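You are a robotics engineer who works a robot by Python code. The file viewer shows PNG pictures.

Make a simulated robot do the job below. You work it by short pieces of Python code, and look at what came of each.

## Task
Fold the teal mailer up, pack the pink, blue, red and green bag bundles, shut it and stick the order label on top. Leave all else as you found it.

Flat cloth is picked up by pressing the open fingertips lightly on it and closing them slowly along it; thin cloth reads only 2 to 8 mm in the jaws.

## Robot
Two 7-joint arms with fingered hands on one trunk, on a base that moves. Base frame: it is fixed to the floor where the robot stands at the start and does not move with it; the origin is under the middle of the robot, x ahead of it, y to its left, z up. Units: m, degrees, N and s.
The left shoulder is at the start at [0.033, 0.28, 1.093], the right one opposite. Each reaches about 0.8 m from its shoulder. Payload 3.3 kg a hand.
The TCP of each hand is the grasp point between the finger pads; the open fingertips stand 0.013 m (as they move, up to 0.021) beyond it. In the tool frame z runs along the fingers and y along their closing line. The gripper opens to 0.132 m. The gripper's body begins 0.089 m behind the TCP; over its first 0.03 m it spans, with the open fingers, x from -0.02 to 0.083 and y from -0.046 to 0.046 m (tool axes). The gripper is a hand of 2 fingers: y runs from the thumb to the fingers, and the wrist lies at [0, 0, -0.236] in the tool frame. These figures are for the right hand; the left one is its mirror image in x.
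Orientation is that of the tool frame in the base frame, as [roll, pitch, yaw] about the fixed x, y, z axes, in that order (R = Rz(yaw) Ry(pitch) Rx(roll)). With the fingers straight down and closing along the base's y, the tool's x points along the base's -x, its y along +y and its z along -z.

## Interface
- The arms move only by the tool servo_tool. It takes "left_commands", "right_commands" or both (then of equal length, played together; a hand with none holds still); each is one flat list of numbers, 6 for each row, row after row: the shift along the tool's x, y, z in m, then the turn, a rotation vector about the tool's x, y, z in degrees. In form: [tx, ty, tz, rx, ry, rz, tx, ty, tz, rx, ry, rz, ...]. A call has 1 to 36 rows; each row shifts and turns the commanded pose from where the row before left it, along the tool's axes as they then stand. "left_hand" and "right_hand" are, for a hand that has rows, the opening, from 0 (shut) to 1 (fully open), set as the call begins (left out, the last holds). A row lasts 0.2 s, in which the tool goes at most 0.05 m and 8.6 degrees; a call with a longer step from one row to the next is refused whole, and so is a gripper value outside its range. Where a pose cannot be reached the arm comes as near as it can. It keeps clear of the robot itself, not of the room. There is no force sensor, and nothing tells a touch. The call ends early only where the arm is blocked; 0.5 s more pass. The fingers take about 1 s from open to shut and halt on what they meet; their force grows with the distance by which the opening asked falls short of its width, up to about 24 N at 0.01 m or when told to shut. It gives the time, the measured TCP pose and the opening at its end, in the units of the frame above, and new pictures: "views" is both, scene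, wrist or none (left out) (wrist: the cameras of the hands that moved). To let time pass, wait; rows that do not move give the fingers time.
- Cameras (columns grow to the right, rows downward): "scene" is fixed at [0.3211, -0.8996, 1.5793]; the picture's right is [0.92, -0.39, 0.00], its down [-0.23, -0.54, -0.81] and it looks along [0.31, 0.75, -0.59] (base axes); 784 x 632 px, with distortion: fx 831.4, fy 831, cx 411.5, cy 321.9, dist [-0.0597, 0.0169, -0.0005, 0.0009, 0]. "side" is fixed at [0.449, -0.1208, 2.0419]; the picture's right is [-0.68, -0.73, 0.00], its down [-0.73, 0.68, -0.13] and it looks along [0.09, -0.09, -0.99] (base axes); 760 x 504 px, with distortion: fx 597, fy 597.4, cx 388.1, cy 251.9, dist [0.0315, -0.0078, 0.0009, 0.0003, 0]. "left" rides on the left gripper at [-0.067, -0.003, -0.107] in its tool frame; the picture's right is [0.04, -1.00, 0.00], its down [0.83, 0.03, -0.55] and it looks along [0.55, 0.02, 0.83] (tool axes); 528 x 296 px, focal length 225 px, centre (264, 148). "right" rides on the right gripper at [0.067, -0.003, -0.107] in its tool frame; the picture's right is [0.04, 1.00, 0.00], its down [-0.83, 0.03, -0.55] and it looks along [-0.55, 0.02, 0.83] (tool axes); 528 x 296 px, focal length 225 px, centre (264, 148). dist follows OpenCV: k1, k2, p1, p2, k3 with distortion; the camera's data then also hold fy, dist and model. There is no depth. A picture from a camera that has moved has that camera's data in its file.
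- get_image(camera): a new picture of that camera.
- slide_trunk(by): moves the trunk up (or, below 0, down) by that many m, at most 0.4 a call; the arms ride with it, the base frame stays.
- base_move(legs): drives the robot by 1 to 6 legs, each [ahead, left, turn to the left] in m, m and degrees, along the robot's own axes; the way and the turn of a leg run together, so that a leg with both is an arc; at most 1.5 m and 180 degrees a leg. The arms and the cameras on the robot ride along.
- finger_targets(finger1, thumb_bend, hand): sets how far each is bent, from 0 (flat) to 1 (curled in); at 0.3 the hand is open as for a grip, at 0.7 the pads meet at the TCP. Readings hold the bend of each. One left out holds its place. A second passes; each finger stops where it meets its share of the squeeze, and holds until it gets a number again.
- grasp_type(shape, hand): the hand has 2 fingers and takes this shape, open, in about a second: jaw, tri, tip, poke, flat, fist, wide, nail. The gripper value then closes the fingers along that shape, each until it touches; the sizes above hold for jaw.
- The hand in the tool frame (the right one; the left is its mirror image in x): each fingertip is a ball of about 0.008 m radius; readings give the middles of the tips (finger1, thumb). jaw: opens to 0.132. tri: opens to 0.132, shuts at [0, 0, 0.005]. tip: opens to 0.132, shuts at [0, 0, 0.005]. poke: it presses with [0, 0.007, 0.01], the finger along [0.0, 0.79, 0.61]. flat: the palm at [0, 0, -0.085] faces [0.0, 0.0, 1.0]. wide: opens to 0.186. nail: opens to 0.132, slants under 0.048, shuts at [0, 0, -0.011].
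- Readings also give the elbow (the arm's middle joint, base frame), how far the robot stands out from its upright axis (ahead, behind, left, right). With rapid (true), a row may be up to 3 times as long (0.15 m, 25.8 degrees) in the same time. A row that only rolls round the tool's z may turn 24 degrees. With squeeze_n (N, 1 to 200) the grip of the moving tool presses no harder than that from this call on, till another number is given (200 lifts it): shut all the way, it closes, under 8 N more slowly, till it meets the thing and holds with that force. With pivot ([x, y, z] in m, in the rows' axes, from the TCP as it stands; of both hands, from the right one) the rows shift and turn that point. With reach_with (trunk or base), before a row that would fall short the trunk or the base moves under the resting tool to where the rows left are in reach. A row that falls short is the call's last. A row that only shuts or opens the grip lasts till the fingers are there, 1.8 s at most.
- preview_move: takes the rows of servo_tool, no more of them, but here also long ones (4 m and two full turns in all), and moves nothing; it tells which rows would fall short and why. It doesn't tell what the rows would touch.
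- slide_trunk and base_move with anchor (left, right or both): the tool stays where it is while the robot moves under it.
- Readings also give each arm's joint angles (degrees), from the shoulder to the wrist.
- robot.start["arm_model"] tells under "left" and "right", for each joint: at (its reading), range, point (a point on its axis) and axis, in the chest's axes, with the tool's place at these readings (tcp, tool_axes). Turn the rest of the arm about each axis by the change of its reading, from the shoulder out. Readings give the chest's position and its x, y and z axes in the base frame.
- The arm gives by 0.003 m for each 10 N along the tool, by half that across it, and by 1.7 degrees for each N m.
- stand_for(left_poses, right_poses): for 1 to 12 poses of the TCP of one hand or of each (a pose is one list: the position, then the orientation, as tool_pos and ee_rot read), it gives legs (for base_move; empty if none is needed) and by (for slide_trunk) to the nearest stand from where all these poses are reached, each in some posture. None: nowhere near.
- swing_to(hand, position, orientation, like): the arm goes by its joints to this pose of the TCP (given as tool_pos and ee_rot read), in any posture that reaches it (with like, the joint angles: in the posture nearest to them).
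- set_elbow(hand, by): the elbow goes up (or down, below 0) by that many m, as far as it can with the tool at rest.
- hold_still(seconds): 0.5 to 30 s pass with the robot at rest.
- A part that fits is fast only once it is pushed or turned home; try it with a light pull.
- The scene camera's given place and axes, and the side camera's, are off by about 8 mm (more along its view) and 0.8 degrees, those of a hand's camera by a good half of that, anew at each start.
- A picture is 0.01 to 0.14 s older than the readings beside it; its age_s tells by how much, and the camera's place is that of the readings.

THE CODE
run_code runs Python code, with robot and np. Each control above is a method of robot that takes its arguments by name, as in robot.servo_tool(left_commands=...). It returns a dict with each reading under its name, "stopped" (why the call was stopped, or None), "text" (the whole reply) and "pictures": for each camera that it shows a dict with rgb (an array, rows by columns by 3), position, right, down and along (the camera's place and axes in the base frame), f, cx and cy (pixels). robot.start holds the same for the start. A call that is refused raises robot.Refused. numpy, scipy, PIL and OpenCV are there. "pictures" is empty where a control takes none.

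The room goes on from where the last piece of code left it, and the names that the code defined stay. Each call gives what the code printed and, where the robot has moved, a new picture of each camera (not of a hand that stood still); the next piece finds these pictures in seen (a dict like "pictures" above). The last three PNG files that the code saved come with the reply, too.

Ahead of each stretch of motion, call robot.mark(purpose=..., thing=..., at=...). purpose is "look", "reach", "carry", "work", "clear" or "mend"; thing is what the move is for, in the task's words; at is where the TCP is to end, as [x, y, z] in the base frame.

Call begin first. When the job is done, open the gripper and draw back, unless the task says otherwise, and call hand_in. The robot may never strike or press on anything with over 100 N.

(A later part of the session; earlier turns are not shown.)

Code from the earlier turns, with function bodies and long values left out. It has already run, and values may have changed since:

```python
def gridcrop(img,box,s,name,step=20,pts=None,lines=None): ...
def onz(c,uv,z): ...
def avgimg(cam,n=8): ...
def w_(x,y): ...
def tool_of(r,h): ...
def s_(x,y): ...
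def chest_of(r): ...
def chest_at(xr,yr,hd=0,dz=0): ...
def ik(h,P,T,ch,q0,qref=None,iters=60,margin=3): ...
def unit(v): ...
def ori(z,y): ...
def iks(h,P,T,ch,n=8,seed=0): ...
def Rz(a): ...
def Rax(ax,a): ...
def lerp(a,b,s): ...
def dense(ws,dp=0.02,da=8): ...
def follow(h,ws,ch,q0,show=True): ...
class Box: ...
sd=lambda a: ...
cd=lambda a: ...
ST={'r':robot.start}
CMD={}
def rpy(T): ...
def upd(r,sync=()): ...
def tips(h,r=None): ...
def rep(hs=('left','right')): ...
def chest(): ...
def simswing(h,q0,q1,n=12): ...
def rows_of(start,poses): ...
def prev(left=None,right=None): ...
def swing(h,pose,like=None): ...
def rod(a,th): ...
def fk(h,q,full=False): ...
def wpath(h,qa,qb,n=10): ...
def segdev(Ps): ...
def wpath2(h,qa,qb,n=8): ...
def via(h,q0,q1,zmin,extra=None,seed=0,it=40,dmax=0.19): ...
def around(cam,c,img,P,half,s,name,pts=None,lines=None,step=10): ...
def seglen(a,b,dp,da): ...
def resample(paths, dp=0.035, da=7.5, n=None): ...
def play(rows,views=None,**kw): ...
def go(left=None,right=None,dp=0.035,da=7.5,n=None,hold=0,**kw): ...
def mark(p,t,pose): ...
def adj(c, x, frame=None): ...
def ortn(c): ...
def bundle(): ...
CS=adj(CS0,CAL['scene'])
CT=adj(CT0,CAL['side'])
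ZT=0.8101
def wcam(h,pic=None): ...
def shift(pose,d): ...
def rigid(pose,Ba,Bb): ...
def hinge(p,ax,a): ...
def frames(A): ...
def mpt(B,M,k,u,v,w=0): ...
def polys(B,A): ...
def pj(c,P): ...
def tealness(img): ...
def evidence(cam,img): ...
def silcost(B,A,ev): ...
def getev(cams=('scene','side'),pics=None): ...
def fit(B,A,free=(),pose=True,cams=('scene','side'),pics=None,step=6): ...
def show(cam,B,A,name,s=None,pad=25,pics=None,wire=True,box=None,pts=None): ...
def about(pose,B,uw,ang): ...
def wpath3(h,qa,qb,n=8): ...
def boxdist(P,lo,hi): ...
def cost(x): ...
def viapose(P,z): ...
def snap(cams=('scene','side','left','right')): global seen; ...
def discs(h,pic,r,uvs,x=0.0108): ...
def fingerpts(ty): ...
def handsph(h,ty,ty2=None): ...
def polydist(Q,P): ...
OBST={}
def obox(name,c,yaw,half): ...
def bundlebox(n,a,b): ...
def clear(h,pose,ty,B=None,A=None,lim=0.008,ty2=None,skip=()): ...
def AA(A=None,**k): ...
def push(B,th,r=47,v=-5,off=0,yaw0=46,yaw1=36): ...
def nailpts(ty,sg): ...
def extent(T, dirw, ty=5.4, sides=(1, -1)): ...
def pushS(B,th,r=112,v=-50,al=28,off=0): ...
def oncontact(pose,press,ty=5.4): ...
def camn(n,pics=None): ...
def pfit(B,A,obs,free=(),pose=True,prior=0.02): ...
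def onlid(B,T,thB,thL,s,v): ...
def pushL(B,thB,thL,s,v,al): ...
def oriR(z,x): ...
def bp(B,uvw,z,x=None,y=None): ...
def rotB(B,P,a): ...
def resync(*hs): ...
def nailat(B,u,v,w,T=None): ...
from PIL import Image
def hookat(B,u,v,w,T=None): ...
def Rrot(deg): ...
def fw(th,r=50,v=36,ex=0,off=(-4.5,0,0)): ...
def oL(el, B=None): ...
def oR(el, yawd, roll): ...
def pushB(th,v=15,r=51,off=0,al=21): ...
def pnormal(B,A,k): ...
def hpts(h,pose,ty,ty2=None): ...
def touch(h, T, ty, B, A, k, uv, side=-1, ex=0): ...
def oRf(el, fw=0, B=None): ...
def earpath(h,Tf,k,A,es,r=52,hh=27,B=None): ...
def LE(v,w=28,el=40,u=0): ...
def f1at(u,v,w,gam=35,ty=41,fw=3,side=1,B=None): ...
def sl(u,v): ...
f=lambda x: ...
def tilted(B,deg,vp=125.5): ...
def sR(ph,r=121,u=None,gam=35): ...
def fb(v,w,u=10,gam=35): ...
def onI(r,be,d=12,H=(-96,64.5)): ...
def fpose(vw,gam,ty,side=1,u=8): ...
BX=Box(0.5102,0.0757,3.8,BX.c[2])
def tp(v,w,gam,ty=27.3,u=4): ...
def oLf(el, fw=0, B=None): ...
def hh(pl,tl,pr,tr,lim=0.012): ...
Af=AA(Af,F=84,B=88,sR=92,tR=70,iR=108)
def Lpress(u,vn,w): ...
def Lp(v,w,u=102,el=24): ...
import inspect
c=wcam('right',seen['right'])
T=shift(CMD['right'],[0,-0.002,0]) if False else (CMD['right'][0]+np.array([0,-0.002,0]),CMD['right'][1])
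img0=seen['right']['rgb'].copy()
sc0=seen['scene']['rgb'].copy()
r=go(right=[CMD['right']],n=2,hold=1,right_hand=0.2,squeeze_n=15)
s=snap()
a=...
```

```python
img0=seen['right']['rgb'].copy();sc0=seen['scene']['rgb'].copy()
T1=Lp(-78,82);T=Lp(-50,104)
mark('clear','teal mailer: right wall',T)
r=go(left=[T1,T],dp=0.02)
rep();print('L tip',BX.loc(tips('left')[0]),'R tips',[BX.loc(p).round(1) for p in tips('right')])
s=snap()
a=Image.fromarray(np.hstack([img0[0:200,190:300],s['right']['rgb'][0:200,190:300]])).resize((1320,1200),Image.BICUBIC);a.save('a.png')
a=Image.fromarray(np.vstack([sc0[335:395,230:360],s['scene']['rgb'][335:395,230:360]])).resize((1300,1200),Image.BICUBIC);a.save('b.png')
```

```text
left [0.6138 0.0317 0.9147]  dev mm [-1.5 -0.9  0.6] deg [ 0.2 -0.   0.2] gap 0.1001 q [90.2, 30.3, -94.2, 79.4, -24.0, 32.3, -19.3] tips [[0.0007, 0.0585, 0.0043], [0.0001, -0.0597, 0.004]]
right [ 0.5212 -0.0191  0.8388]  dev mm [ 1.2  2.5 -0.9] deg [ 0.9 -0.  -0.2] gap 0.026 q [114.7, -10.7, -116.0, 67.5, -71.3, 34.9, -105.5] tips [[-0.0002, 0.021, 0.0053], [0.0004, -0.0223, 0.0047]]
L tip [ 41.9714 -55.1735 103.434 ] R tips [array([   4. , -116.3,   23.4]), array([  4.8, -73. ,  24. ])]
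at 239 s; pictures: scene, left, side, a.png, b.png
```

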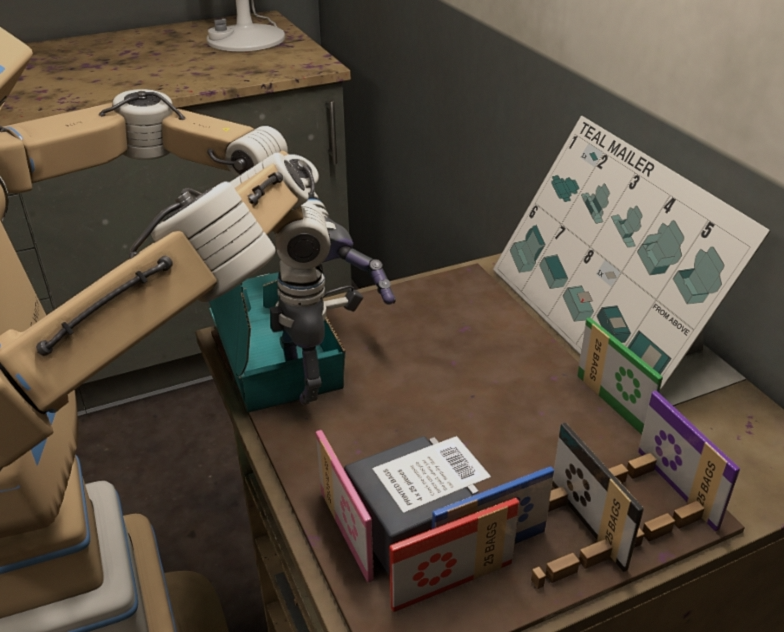

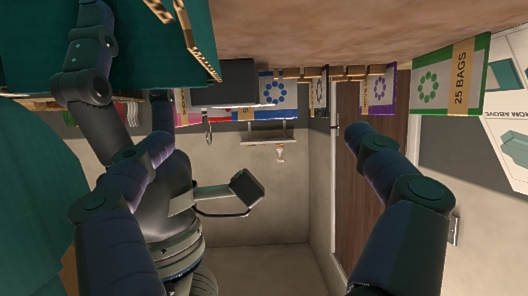

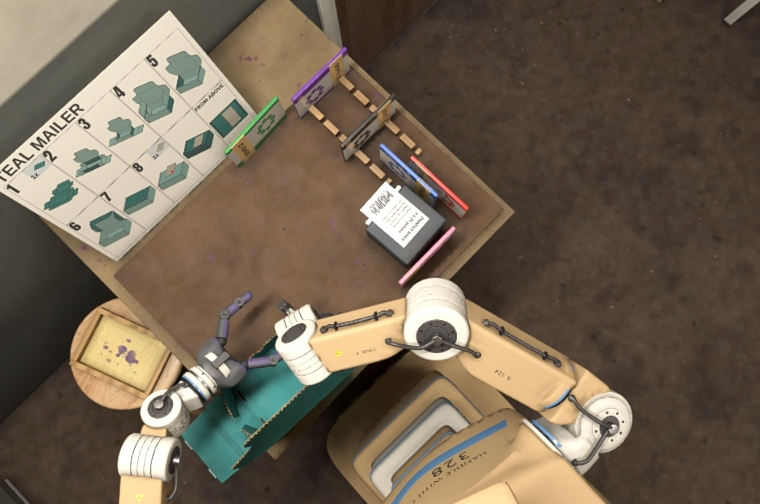

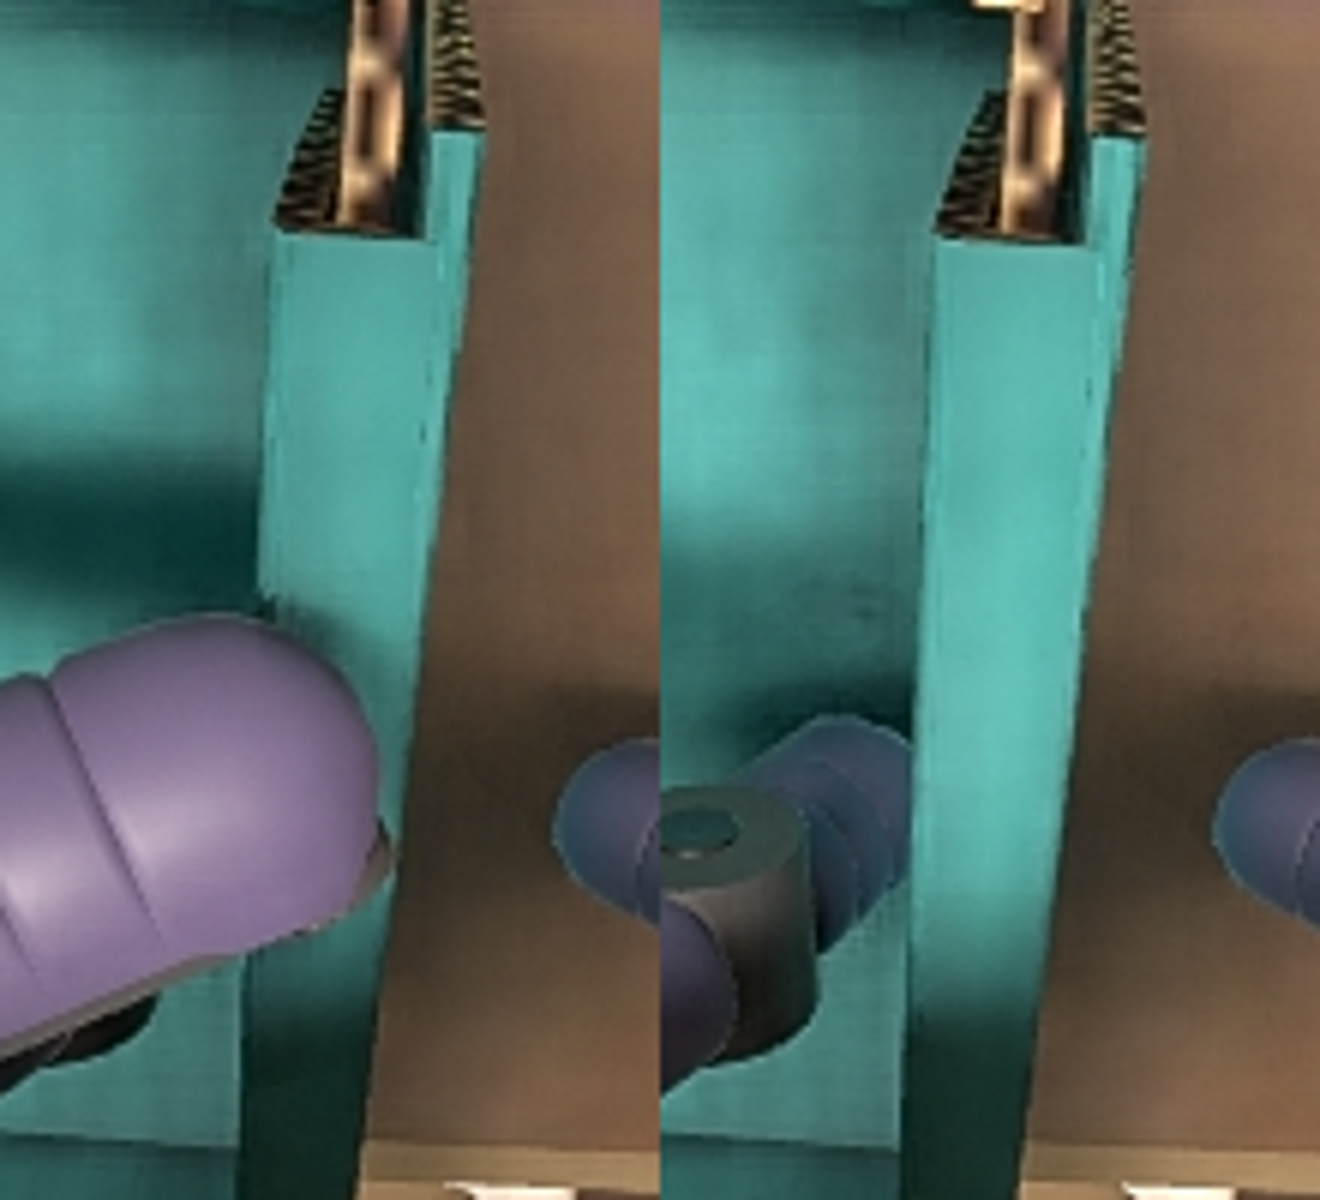

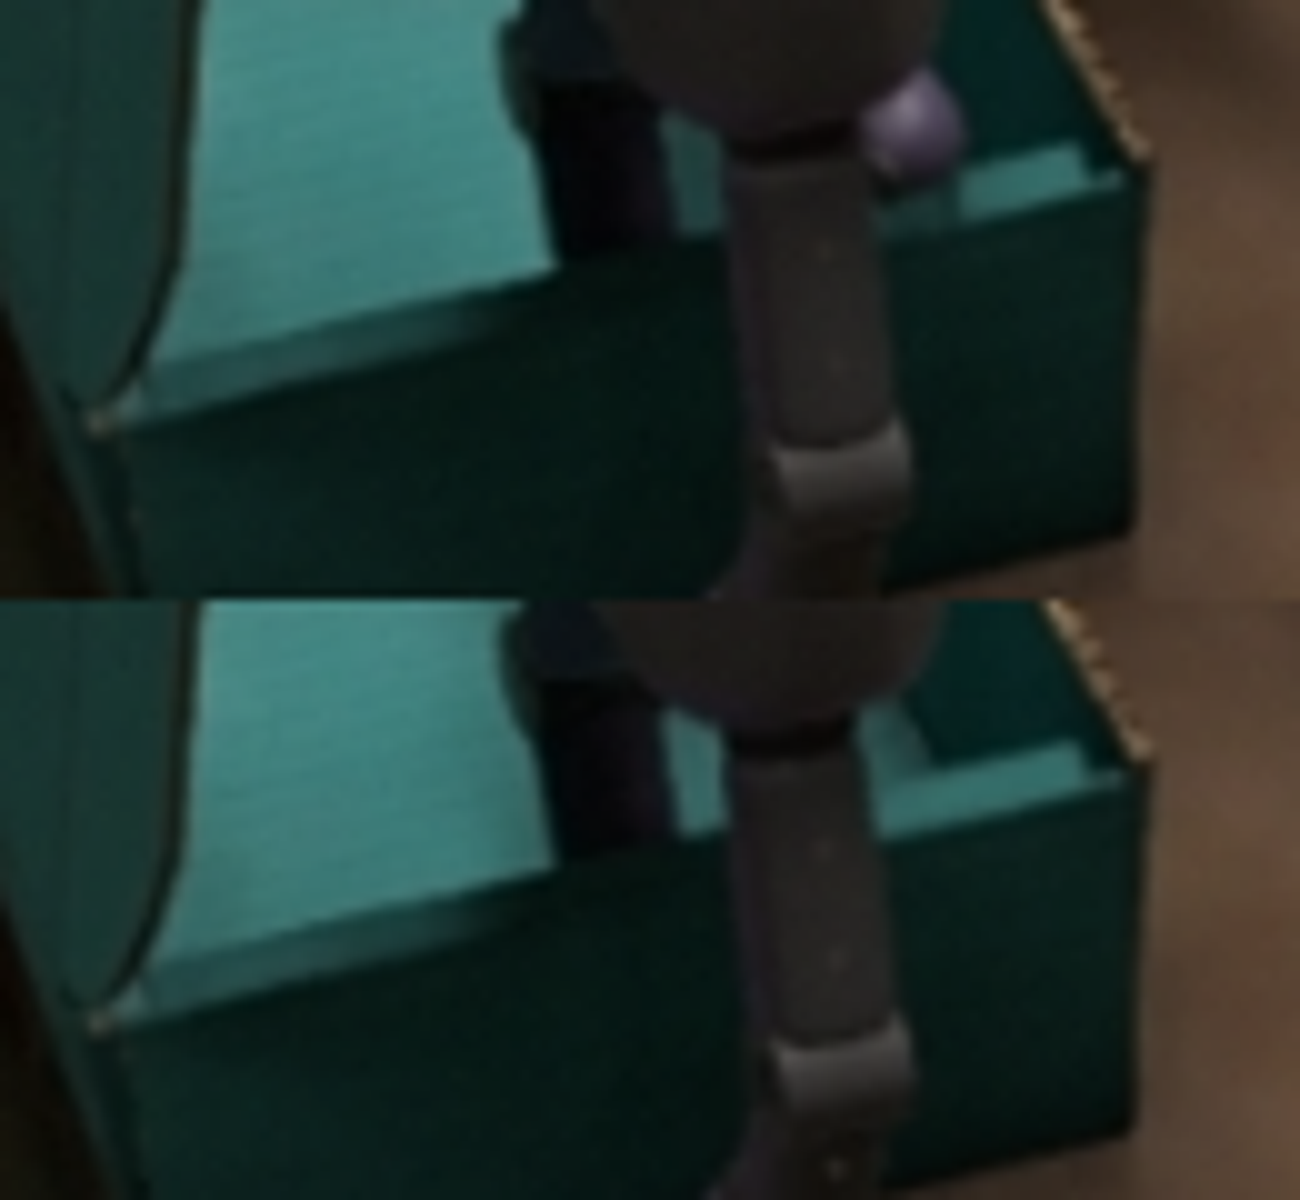

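```python
im=seen['left']['rgb'].astype(float);im=np.clip((im/255)**0.55*255,0,255).astype(np.uint8)
gridcrop(im,(0,0,260,130),5.5,'a.png',step=20)
gridcrop(seen['side']['rgb'],(170,320,360,500),7,'b.png',step=10)
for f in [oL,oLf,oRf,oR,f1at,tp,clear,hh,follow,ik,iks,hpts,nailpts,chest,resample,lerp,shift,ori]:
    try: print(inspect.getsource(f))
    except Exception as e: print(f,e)
print(OBST)
for h in ('left','right'): print(h,[j['range'] for j in robot.start['arm_model'][h]['joints']] if 'joints' in robot.start['arm_model'][h] else robot.start['arm_model'][h])
```

```text
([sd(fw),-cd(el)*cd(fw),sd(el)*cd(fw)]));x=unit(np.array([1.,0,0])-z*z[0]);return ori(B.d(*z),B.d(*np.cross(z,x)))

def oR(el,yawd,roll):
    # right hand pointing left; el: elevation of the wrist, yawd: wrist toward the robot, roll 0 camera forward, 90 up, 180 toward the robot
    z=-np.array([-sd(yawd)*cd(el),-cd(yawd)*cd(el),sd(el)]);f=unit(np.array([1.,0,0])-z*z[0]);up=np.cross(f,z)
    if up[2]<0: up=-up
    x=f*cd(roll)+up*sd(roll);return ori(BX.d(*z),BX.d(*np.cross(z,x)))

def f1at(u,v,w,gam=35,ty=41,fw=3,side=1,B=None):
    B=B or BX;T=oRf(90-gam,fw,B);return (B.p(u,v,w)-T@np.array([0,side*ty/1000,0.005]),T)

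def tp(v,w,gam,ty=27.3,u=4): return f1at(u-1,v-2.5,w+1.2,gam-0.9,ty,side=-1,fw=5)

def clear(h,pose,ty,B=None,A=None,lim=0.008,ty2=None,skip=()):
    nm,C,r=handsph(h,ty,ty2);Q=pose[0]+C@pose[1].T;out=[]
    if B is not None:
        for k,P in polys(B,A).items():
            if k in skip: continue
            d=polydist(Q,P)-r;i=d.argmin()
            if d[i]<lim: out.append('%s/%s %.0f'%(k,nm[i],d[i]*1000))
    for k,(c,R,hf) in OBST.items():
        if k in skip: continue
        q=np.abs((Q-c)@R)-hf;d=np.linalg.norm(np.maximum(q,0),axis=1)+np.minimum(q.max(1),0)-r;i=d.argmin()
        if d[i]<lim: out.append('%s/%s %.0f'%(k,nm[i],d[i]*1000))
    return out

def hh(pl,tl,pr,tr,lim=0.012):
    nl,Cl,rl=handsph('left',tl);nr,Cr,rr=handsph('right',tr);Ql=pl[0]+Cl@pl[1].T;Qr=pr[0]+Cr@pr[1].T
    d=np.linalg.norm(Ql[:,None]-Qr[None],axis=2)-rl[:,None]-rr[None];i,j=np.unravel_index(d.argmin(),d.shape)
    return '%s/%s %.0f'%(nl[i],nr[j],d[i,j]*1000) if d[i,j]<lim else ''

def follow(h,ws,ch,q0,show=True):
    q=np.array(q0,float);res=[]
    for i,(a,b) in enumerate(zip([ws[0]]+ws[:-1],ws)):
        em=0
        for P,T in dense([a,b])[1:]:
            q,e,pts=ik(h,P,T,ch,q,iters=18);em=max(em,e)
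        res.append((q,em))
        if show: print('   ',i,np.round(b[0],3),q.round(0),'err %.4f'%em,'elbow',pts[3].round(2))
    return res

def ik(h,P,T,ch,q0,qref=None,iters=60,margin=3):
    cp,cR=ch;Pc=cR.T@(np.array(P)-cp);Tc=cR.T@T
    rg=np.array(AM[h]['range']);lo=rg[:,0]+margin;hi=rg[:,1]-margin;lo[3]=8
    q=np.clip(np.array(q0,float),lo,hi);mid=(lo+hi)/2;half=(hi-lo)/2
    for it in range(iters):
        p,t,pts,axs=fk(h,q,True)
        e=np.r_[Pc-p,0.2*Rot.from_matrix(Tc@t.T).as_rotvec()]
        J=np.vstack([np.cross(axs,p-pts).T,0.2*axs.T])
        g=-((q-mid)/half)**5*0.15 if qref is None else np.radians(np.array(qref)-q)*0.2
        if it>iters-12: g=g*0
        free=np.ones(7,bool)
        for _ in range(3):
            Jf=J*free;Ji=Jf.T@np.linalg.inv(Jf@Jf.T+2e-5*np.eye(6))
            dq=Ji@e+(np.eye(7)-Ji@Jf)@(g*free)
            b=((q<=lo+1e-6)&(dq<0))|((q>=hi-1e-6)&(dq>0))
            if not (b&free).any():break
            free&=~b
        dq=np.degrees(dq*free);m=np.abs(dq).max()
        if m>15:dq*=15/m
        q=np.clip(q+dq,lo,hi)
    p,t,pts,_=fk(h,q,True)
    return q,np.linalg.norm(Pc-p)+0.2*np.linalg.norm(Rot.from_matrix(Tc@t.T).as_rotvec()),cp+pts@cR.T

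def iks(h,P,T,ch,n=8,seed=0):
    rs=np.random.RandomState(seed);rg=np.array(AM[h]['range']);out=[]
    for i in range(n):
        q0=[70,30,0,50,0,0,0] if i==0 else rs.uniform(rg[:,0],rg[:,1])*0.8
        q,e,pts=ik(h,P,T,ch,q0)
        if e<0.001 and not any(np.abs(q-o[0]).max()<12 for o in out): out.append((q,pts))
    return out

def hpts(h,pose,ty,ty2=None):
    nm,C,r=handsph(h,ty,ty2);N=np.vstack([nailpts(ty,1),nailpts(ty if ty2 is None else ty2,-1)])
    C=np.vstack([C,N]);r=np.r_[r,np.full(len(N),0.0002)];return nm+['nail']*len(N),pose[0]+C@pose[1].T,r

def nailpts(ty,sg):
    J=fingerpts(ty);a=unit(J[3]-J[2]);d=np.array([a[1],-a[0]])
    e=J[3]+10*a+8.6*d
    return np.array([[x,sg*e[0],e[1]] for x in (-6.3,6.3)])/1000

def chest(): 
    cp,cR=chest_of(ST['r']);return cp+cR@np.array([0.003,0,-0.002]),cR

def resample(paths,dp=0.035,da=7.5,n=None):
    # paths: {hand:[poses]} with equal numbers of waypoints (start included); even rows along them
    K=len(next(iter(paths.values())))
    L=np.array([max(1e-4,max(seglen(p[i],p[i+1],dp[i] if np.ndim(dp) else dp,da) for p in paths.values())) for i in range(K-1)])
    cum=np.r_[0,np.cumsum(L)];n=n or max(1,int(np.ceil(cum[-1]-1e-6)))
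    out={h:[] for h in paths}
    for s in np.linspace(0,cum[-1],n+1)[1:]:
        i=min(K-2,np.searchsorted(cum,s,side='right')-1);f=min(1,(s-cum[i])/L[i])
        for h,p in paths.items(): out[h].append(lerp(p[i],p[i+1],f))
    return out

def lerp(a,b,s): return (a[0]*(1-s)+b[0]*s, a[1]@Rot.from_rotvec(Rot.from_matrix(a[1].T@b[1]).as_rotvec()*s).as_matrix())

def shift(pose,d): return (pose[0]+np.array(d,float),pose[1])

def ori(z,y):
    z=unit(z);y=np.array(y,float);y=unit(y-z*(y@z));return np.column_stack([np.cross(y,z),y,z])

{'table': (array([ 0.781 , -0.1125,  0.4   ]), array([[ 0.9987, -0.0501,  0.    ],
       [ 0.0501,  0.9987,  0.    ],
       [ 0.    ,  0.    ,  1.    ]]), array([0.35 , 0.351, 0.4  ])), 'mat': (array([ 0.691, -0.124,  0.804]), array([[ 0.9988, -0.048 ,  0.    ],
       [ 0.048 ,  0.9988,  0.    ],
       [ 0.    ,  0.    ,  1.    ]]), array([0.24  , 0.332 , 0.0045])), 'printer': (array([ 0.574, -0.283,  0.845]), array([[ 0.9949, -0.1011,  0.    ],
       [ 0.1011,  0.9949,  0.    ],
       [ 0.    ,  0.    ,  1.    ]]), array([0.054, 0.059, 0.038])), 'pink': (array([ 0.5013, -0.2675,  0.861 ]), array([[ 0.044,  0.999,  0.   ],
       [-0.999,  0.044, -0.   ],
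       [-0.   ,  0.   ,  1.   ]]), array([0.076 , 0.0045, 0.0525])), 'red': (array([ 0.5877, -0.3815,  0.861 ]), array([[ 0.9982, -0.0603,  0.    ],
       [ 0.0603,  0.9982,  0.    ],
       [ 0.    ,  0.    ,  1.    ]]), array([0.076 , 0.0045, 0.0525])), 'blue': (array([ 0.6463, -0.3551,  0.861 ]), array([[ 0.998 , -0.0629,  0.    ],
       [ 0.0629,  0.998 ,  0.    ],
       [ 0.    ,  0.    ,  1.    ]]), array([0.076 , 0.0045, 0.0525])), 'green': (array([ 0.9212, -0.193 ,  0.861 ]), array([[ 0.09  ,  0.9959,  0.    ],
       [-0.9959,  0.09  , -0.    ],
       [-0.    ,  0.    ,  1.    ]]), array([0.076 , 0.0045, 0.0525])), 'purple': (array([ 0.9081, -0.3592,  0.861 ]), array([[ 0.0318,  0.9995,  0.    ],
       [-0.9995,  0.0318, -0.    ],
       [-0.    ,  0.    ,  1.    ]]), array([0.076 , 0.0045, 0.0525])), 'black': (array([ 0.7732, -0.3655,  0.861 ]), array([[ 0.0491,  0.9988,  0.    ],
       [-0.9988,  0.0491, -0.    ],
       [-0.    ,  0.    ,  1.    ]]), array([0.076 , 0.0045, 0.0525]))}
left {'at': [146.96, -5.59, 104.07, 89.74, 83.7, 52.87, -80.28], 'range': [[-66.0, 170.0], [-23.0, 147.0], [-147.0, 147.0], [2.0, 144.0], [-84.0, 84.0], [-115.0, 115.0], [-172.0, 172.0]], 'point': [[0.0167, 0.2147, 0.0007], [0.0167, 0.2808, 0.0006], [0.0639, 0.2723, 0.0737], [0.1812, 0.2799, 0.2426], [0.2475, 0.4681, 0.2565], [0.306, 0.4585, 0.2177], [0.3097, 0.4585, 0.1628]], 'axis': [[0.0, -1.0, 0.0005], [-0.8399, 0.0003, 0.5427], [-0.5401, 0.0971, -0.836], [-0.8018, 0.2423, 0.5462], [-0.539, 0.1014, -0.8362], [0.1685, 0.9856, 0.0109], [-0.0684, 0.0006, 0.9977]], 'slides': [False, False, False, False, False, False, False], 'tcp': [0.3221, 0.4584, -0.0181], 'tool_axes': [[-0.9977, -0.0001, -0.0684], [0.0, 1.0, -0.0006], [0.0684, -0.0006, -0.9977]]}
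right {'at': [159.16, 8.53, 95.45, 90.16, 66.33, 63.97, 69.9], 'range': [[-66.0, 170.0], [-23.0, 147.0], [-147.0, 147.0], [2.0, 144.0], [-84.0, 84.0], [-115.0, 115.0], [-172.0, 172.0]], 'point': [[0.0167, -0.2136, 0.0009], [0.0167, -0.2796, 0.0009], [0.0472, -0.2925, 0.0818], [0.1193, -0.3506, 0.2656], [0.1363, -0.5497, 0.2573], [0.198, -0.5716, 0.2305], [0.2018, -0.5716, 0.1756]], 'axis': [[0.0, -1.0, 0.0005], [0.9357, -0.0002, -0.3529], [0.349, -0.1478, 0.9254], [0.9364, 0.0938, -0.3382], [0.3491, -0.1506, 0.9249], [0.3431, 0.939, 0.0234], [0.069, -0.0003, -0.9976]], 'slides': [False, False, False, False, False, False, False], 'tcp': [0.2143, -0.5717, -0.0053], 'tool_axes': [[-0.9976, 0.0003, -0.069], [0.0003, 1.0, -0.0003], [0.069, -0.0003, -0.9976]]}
at 239 s; pictures: a.png, b.png
```

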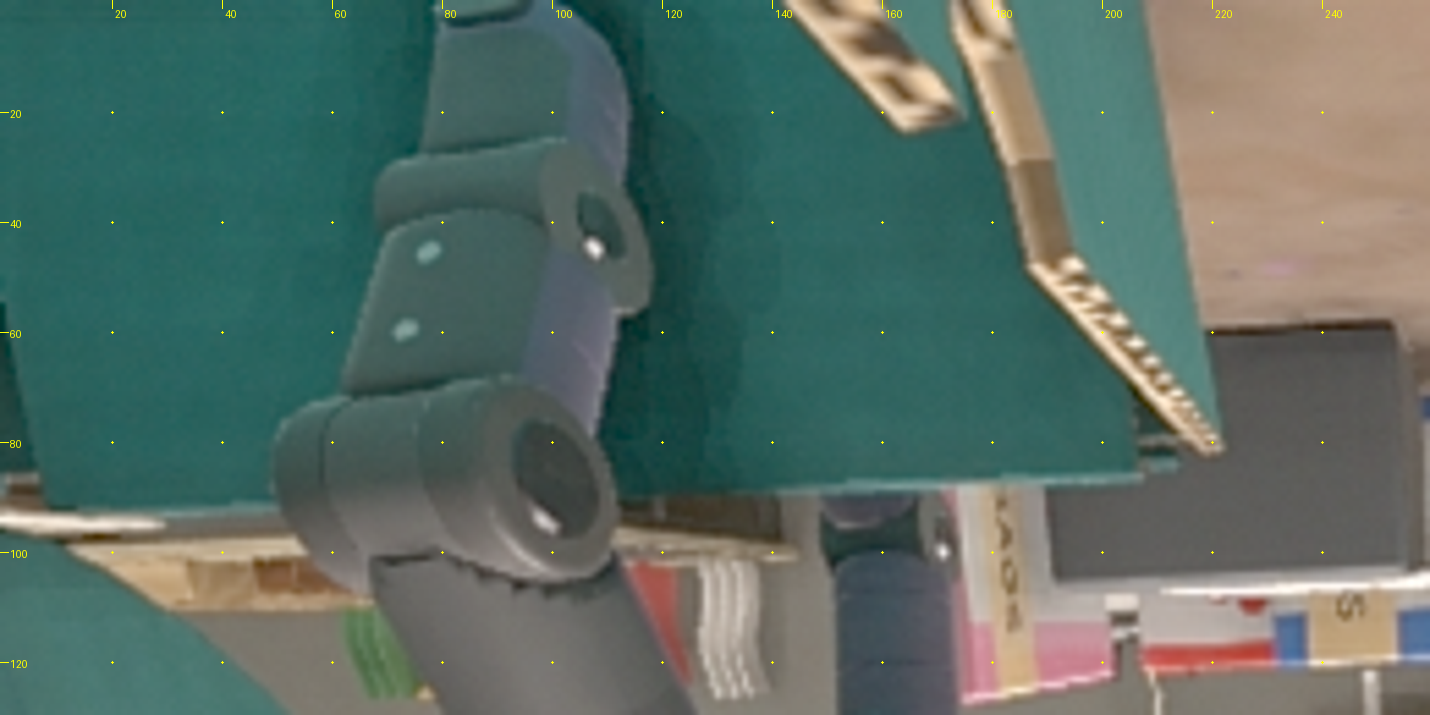

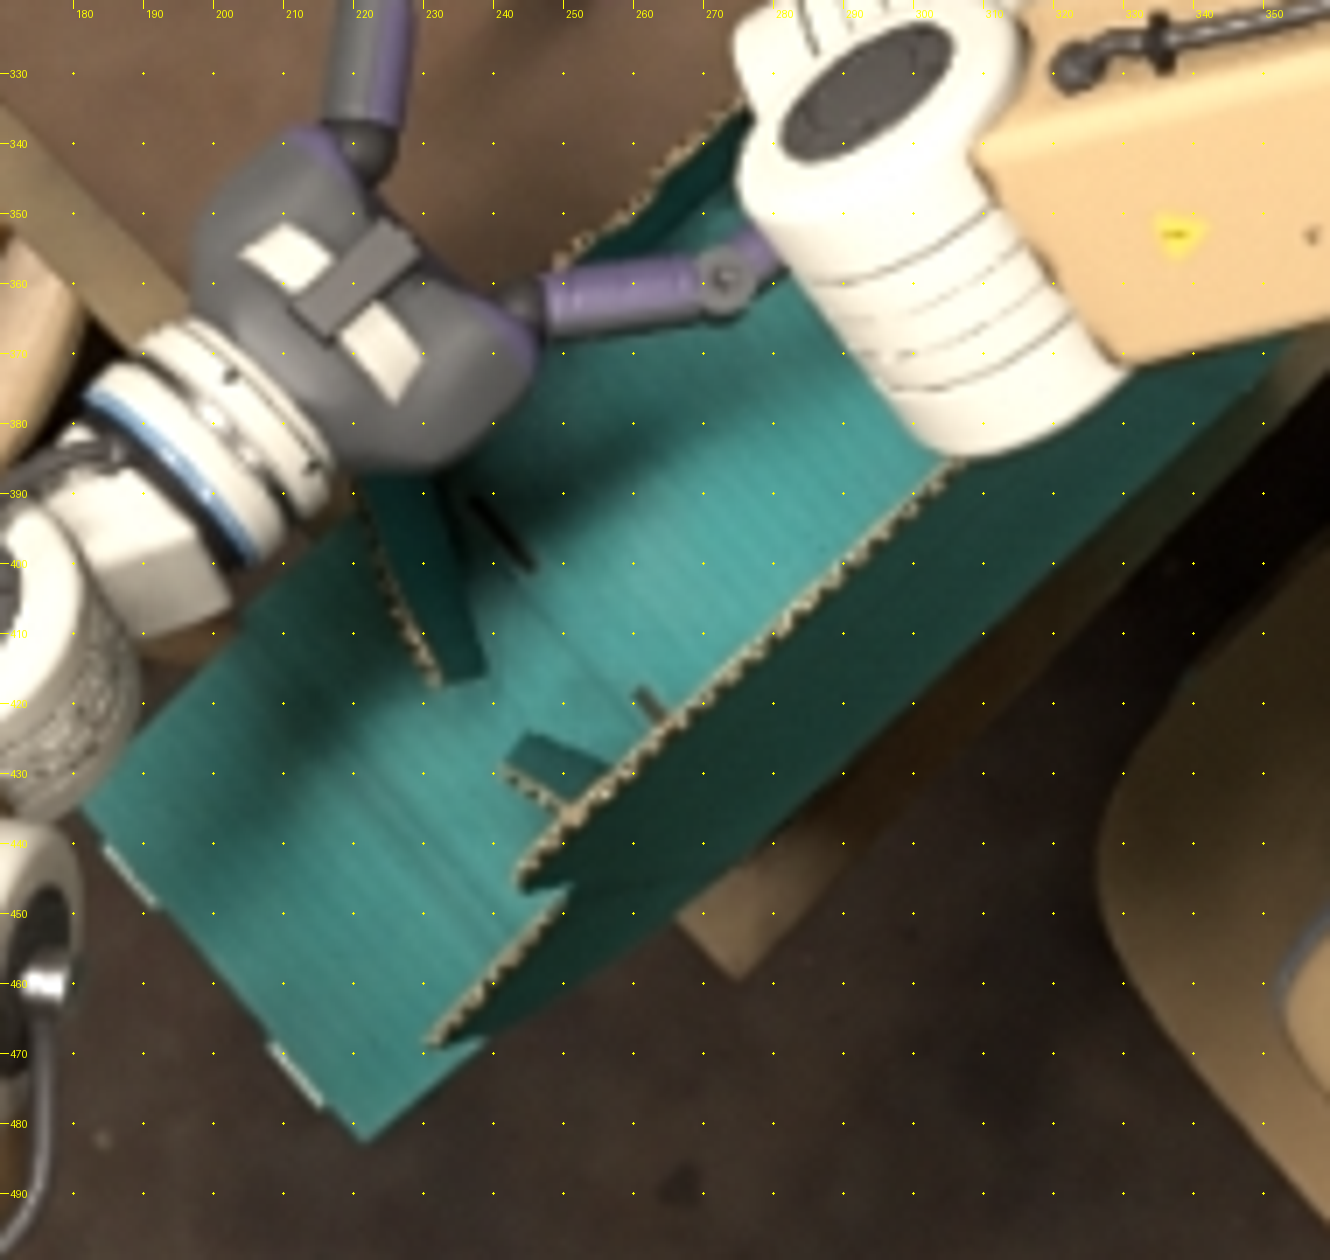

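```python
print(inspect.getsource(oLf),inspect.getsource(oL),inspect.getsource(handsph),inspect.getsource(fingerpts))
Ac=AA(Af,F=86,B=88,lid=19,tuck=0,dL=0,dR=0,eFL=68,eBL=70,eFR=90,eBR=90,sL=0,tL=0,iL=0,sR=90,tR=80,iR=100)
obs=[('side','base',51,97,(237.2,390.8)),('side','base',22,97,(245.6,401.2)),('side','base',-22,97,(260.8,418)),
('side','iL',64,235,(181,434.5)),('side','iL',-64,235,(221.5,482.8)),
('side','eFL',114,165.5,(232,417.5)),('side','eFL',74,164,(238.8,415.5)),('side','eBL',-114,165.5,(241.3,429.5)),('side','eBL',-74,164,(245,424.3)),
('side','dL',-242,146.5,(230.7,469)),('side','dL',-261,92.5,(250.5,447)),
('scene','sR',-71,-167,(241.8,377.3)),('scene','sR',71,-167,(342,353.2)),('scene','sR',71,-103,(343,388.3)),('scene','F',132,-100.5,(344.2,351))]
B2,A2=pfit(BX,Ac,obs,free=('eFL','eBL','lid','F','sL'),prior=0.03)
B3,A3=fit(B2,A2,free=('lid','sL'),step=2)
show('side',B2,A2,'a.png');show('scene',B2,A2,'b.png')
# stool
for uv in [(120,298),(72,355),(125,410),(180,360)]:
    print([onz(CT,uv,z).round(2) for z in (0.45,0.6,0.7)])
```

```text
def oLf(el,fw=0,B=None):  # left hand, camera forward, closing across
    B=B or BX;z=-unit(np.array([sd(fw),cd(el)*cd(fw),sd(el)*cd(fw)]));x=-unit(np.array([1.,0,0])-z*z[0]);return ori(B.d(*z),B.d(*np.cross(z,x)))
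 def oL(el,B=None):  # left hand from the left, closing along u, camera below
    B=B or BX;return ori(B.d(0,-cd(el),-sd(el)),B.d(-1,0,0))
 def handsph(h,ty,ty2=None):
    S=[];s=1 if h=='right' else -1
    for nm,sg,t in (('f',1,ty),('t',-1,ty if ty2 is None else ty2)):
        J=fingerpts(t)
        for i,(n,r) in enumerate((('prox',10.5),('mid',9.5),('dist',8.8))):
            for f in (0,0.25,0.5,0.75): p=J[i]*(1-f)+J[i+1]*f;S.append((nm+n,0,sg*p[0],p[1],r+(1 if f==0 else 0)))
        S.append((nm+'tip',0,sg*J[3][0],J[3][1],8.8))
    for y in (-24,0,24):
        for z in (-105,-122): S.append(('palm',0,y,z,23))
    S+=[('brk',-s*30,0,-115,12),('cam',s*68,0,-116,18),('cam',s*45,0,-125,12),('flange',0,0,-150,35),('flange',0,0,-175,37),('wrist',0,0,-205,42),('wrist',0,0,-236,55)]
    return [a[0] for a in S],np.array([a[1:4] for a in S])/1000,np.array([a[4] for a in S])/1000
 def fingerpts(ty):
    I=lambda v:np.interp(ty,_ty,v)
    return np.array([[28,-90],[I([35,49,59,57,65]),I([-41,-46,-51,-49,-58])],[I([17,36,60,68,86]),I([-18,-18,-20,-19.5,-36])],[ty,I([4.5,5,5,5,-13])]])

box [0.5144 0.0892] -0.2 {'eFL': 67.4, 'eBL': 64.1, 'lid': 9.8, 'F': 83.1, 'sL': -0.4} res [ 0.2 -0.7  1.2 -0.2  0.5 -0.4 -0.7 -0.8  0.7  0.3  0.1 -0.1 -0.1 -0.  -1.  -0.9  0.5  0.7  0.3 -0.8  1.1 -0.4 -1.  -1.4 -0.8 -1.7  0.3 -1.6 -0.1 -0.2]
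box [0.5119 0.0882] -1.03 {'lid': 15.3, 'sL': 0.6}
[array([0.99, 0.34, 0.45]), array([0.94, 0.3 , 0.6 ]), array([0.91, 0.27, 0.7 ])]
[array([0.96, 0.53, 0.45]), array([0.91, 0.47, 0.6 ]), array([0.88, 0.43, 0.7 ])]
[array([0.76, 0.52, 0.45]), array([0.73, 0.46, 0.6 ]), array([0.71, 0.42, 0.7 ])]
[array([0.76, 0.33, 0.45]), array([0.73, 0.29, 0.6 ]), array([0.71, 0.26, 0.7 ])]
at 239 s; pictures: a.png, b.png
```

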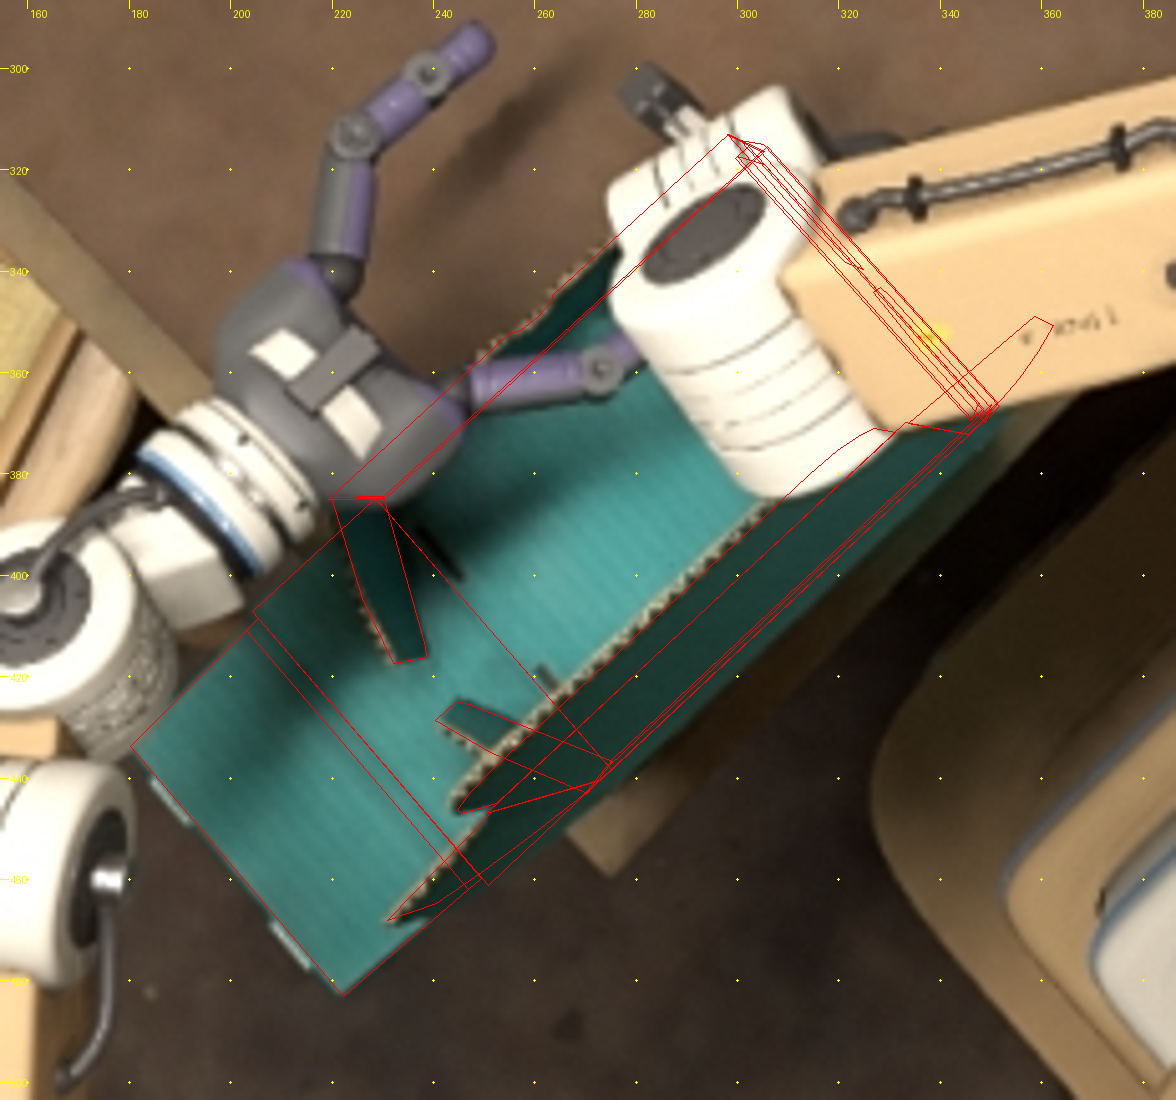

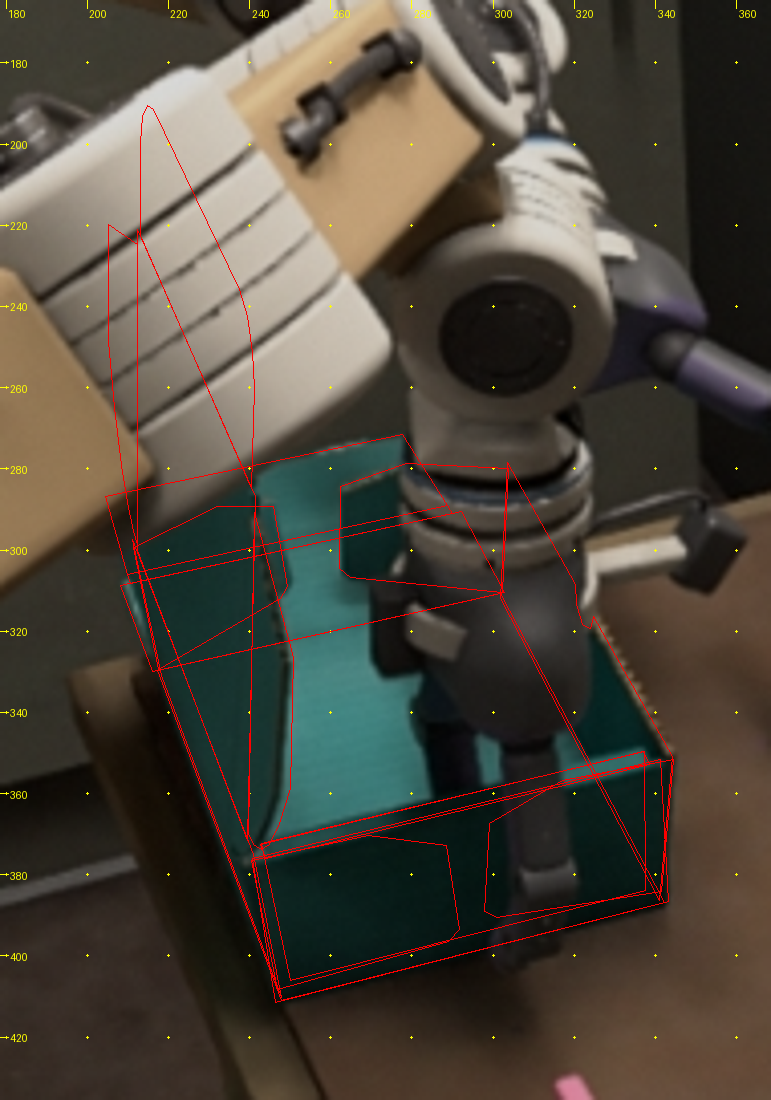

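```python
BXold=BX
BX=Box(0.5138,0.0888,-0.3,BXold.c[2]);Af=AA(A2,lid=15,sL=0,F=83.5,B=88)
def oRu(el,fw=0,B=None):  # right hand from the right, closing along u, camera outward/below
    B=B or BX;z=-unit(np.array([sd(fw),-cd(el)*cd(fw),sd(el)*cd(fw)]));y=-unit(np.array([1.,0,0])-z*z[0]);return ori(B.d(*z),B.d(*y))
def thL(u,v,w,el,ty=33,fw=5):  # pose of the left hand with the thumb's ball at (u,v,w)
    T=oLf(el,fw,BX);return (BX.p(u,v,w)-T@np.array([0,-ty/1000,0.005]),T)
def onflap(s,r,el,ty=33,u=4,fw=5,gap=0):
    d=np.array([cd(s),sd(s)]);n=np.array([sd(s),-cd(s)]);c=np.array([103,-0.75])+r*d+30*n
    P=thL(u,c[0],c[1],el,ty,fw);nm,Q,rr=hpts('left',P,ty);L=np.array([BX.loc(q) for q in Q])[:,1:]-[103,-0.75]
    k=(L@d<135+rr*1000);dist=np.where(k,L@n-rr*1000-0.9,1e3);i=dist.argmin();c=c-(dist[i]-gap)*n
    return thL(u,c[0],c[1],el,ty,fw),c,nm[i],(L@d)[i]
for s,r,el in [(0,70,6),(10,70,6),(20,70,8),(30,72,12),(45,80,24),(60,95,38),(75,105,50),(90,108,58)]:
    P,c,nm,rc=onflap(s,r,el);print(s,c.round(1),nm,round(rc),clear('left',P,33,BX,AA(Af,sL=s),skip=('sL','tL','iL')))
print('R',BX.loc(CMD['right'][0]),'L',BX.loc(CMD['left'][0]))
P0=onflap(0,70,6,gap=8)[0];print(BX.loc(P0[0]))
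TL=oLf(10,5,BX)
def mixo(a,b,s): return lerp((np.zeros(3),a),(np.zeros(3),b),s)[1]
o0=CMD['left'][1];o1=P0[1]
WL=[(BX.p(104,50,112),mixo(o0,o1,0.25)),(BX.p(104,150,95),mixo(o0,o1,0.55)),(BX.p(106,188,20),mixo(o0,o1,0.8)),(BX.p(100,184,-62),mixo(o0,o1,0.97)),(BX.p(60,182,-73),o1),P0]
ch=chest()
follow('left',[CMD['left']]+WL+[onflap(s,r,el)[0] for s,r,el in [(20,70,8),(45,80,24),(75,105,50),(90,108,58)]]+[thL(4,56,91,80),thL(4,57,27,90),thL(4,87,24,90,10)],ch,ST['r']['left_joint angles'])
for a,b in zip([CMD['left']]+WL[:-1],WL):
    for f in (0.25,0.5,0.75,1): 
        c=clear('left',lerp(a,b,f),45,BX,Af)
        if c: print(BX.loc(lerp(a,b,f)[0]).round(0),c)
```

```text
0 [173.  -35.1] tmid 120 []
10 [176.4 -13.7] tmid 123 []
20 [174.9   6.3] tmid 124 []
30 [171.5  24.6] tmid 127 []
45 [167.1  48.3] nail 70 []
60 [159.8  76.1] nail 85 []
75 [141.   97.8] nail 96 []
90 [115.3 107.2] nail 100 []
R [   6.7497 -110.3464   29.6092] L [101.7825 -55.698  104.    ]
[  4.4358 181.4031 -75.4427]
    0 [0.615 0.033 0.914] [ 89.  30. -92.  78. -26.  33. -21.] err 0.0000 elbow [0.41 0.42 1.07]
    1 [0.618 0.138 0.922] [ 84.  43. -86.  77. -31.  46. -54.] err 0.0000 elbow [0.37 0.48 1.05]
    2 [0.619 0.238 0.905] [ 83.  46. -94.  58. -28.  71. -89.] err 0.0000 elbow [0.36 0.49 1.05]
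    3 [0.621 0.276 0.83 ] [  69.   25.  -99.    8.   -0.  105. -100.] err 0.0085 elbow [0.39 0.4  0.97]
    4 [0.615 0.272 0.748] [  61.   23.  -98.    8.    0.  104. -122.] err 0.0545 elbow [0.38 0.39 0.94]
    5 [0.575 0.27  0.737] [  58.   24.  -98.    8.   -0.  106. -129.] err 0.0464 elbow [0.37 0.39 0.92]
    6 [0.519 0.27  0.735] [  51.   32.  -94.   22.   27.  101. -108.] err 0.0175 elbow [0.34 0.43 0.91]
    7 [0.519 0.273 0.784] [  61.   45. -107.   47.   41.   87.  -94.] err 0.0000 elbow [0.33 0.49 0.96]
    8 [0.519 0.274 0.83 ] [ 101.   55. -139.   79.    7.   66. -116.] err 0.0000 elbow [0.33 0.53 1.09]
    9 [0.519 0.258 0.89 ] [ 115.   53. -113.   94.  -55.   45. -129.] err 0.0000 elbow [0.33 0.52 1.15]
    10 [0.519 0.235 0.904] [ 117.   46. -109.   96.  -62.   39. -122.] err 0.0000 elbow [0.35 0.49 1.17]
    11 [0.519 0.178 0.9  ] [ 124.   21. -114.   93.  -67.   36. -106.] err 0.0000 elbow [0.39 0.38 1.22]
    12 [0.519 0.179 0.842] [ 120.   11. -120.   90.  -67.   30. -103.] err 0.0000 elbow [0.41 0.33 1.2 ]
    13 [0.519 0.186 0.839] [ 119.   12. -120.   91.  -67.   30. -104.] err 0.0000 elbow [0.41 0.34 1.2 ]
[104. 100. 103.] ['F/ftip 8', 'eFL/ftip 8']
[ 70. 183. -70.] ['iL/tmid 5']
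[ 60. 182. -73.] ['iL/tmid 3']
[ 46. 182. -74.] ['iL/tmid 4']
[ 32. 182. -74.] ['iL/tmid 5']
[ 18. 182. -75.] ['iL/tmid 5']
[  4. 181. -75.] ['iL/tmid 6']
at 239 s; pictures: none, as the robot has not moved
```

```python
RS=[(0,66,6,-28),(10,66,6,-28),(20,68,8,-27),(30,72,12,-25),(45,80,24,-18),(60,95,38,-10),(75,105,50,-3),(90,108,58,2)]
Ab=AA(Af,B=84,lid=-12)
for s,r,el,fw in RS:
    P,c,nm,rc=onflap(s,r,el,fw=fw,u=12);print(s,c.round(1),nm,round(rc),clear('left',P,33,BX,AA(Ab,sL=s),skip=('sL','tL','iL')))
P0=onflap(0,66,6,gap=8,fw=-28,u=12)[0];print(BX.loc(P0[0]))
o0=CMD['left'][1];o1=P0[1]
WL=[(BX.p(104,50,116),mixo(o0,o1,0.22)),(BX.p(106,150,100),mixo(o0,o1,0.5)),(BX.p(110,192,25),mixo(o0,o1,0.78)),(BX.p(104,188,-58),mixo(o0,o1,0.97)),(BX.p(70,184,-74),o1),P0]
follow('left',[CMD['left']]+WL+[onflap(s,r,el,fw=fw,u=12)[0] for s,r,el,fw in RS[2:]]+[thL(8,56,91,80),thL(4,57,27,90),thL(4,87,24,90,10)],ch,ST['r']['left_joint angles'])
for a,b in zip([CMD['left']]+WL[:-1],WL):
    for f in (0.25,0.5,0.75,1): 
        c=clear('left',lerp(a,b,f),36,BX,Af)
        if c: print(BX.loc(lerp(a,b,f)[0]).round(0),c)
def floorR(u,v,el,fw,press=0,ty=5.4):
    T=oRu(el,fw);P=(BX.p(u,v,30),T);nm,Q,rr=hpts('right',P,ty);k=(Q[:,2]-rr).argmin();lo=Q[k]-[0,0,rr[k]]
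    tipc=P[0]+T@np.array([0,0,0.0178]);d=BX.p(u,v,0)-tipc;d[2]=ZT-lo[2]-press/1000
    return (P[0]+d,T)
oa=CMD['right'][1];ob=oRu(70,14)
WR=[(BX.p(7,-104,60),oa),(BX.p(10,-100,92),oa),(BX.p(12,-55,102),mixo(oa,ob,0.5)),(BX.p(10,-8,70),mixo(oa,ob,0.92)),floorR(5,10,70,14,-10),floorR(5,10,70,14,7),floorR(5,10,70,-3,7),floorR(5,10,70,-18,7)]
follow('right',[CMD['right']]+WR,ch,ST['r']['right_joint angles'])
for a,b in zip([CMD['right']]+WR[:-1],WR):
    for f in (0.5,1): 
        c=clear('right',lerp(a,b,f),21 if BX.loc(b[0])[1]<-90 else 6,BX,Af,skip=('base','mat','table'))
        if c: print(BX.loc(lerp(a,b,f)[0]).round(0),c)
print(clear('right',WR[-1],6,BX,Ab,lim=0.02,skip=('base','mat','table')))
```

```text
0 [169.  -34.5] tmid 110 []
10 [172.5 -14.8] tmid 113 []
20 [173.4   4.6] tmid 117 []
30 [172.2  23.4] tmid 122 []
45 [167.3  48.1] nail 69 []
60 [159.9  76.1] nail 85 []
75 [141.   97.8] nail 96 []
90 [115.1 107.2] nail 100 []
[  9.6526 176.84   -74.8882]
    0 [0.615 0.033 0.914] [ 89.  30. -92.  78. -26.  33. -21.] err 0.0000 elbow [0.41 0.42 1.07]
    1 [0.618 0.138 0.926] [ 85.  47. -83.  88. -33.  32. -46.] err 0.0000 elbow [0.36 0.5  1.06]
    2 [0.621 0.238 0.91 ] [ 76.  61. -78.  89. -28.  36. -76.] err 0.0000 elbow [0.3  0.54 1.04]
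    3 [0.625 0.28  0.835] [  59.   61.  -78.   79.   -9.   44. -105.] err 0.0000 elbow [0.28 0.54 1.  ]
    4 [0.619 0.276 0.752] [  47.   49.  -83.   60.   14.   54. -118.] err 0.0000 elbow [0.29 0.5  0.94]
    5 [0.585 0.272 0.736] [  43.   51.  -86.   64.   22.   52. -119.] err 0.0000 elbow [0.28 0.51 0.93]
    6 [0.524 0.266 0.735] [  39.   59.  -91.   80.   28.   45. -123.] err 0.0000 elbow [0.24 0.54 0.95]
    7 [0.524 0.271 0.783] [  45.   68.  -90.   92.   20.   41. -125.] err 0.0000 elbow [0.23 0.56 0.99]
    8 [0.525 0.272 0.802] [  51.   72.  -90.   97.   11.   38. -127.] err 0.0000 elbow [0.23 0.57 1.01]
    9 [0.525 0.274 0.83 ] [  66.   75.  -87.  103.  -17.   35. -132.] err 0.0000 elbow [0.24 0.58 1.04]
    10 [0.526 0.273 0.863] [  84.   71.  -84.  103.  -47.   31. -133.] err 0.0000 elbow [0.27 0.57 1.07]
    11 [0.526 0.258 0.89 ] [ 101.   59.  -90.  100.  -63.   31. -128.] err 0.0000 elbow [0.32 0.54 1.11]
    12 [0.527 0.234 0.904] [ 113.   48. -101.   97.  -66.   35. -123.] err 0.0000 elbow [0.35 0.5  1.15]
    13 [0.523 0.178 0.9  ] [ 124.   20. -114.   92.  -67.   36. -107.] err 0.0000 elbow [0.39 0.38 1.22]
    14 [0.519 0.179 0.842] [ 120.   11. -120.   90.  -67.   30. -103.] err 0.0000 elbow [0.41 0.33 1.2 ]
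    15 [0.519 0.186 0.839] [ 119.   12. -120.   91.  -67.   30. -104.] err 0.0000 elbow [0.41 0.34 1.2 ]
[109. 182.  44.] ['iL/fmid -1']
[110. 192.  25.] ['iL/fprox 3']
[104. 188. -58.] ['iL/tprox 6']
[ 96. 187. -62.] ['iL/tprox 2']
[ 87. 186. -66.] ['iL/tmid -0']
[ 79. 185. -70.] ['iL/tmid 4']
[ 70. 184. -74.] ['iL/tmid 8']
    0 [ 0.52  -0.022  0.84 ] [ 117.  -11. -119.   70.  -68.   38. -103.] err 0.0000 elbow [ 0.41 -0.18  1.19]
    1 [ 0.52  -0.015  0.87 ] [ 123.  -13. -122.   69.  -65.   44. -102.] err 0.0000 elbow [ 0.4  -0.17  1.21]
    2 [ 0.523 -0.011  0.902] [ 128.  -15. -125.   66.  -64.   52. -102.] err 0.0000 elbow [ 0.38 -0.16  1.23]
    3 [0.526 0.034 0.912] [ 125.  -20. -136.   53.  -43.   72.  -48.] err 0.0000 elbow [ 0.38 -0.14  1.21]
    4 [0.524 0.081 0.88 ] [ 115.  -17. -124.   50.  -49.   60.  -14.] err 0.0000 elbow [ 0.4  -0.15  1.18]
    5 [0.523 0.093 0.84 ] [ 109.  -17. -121.   49.  -50.   53.   -9.] err 0.0000 elbow [ 0.41 -0.15  1.15]
    6 [0.523 0.093 0.823] [ 107.  -18. -121.   48.  -50.   51.  -10.] err 0.0000 elbow [ 0.41 -0.15  1.14]
    7 [0.518 0.093 0.822] [ 105.   -6. -103.   78.  -58.   12.   -0.] err 0.0000 elbow [ 0.43 -0.2   1.14]
    8 [0.513 0.093 0.823] [ 105.   -6. -102.   94.  -61.  -11.   14.] err 0.0000 elbow [ 0.43 -0.2   1.14]
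[   7. -107.   45.] ['eFR/ttip 5', 'sR/ttip 7', 'iR/ttip 2']
[   7. -104.   60.] ['tR/ttip 7', 'iR/ttip 5']
[ 7.  4. 13.] ['tuck/wrist 4']
[ 4.  4. 12.] ['lid/wrist -7', 'tuck/wrist -33', 'dR/wrist 4']
[ 2.  4. 13.] ['lid/wrist -32', 'tuck/wrist -46', 'dR/wrist -10']
[-1.  4. 13.] ['lid/flange -31', 'tuck/wrist -18', 'dR/wrist -4']
['B/fprox 13', 'lid/wrist -0', 'tuck/wrist -4', 'dR/wrist 5', 'eBR/cam 14', 'sR/cam 13', 'tR/cam 12', 'iR/cam 11']
at 239 s; pictures: none, as the robot has not moved
```

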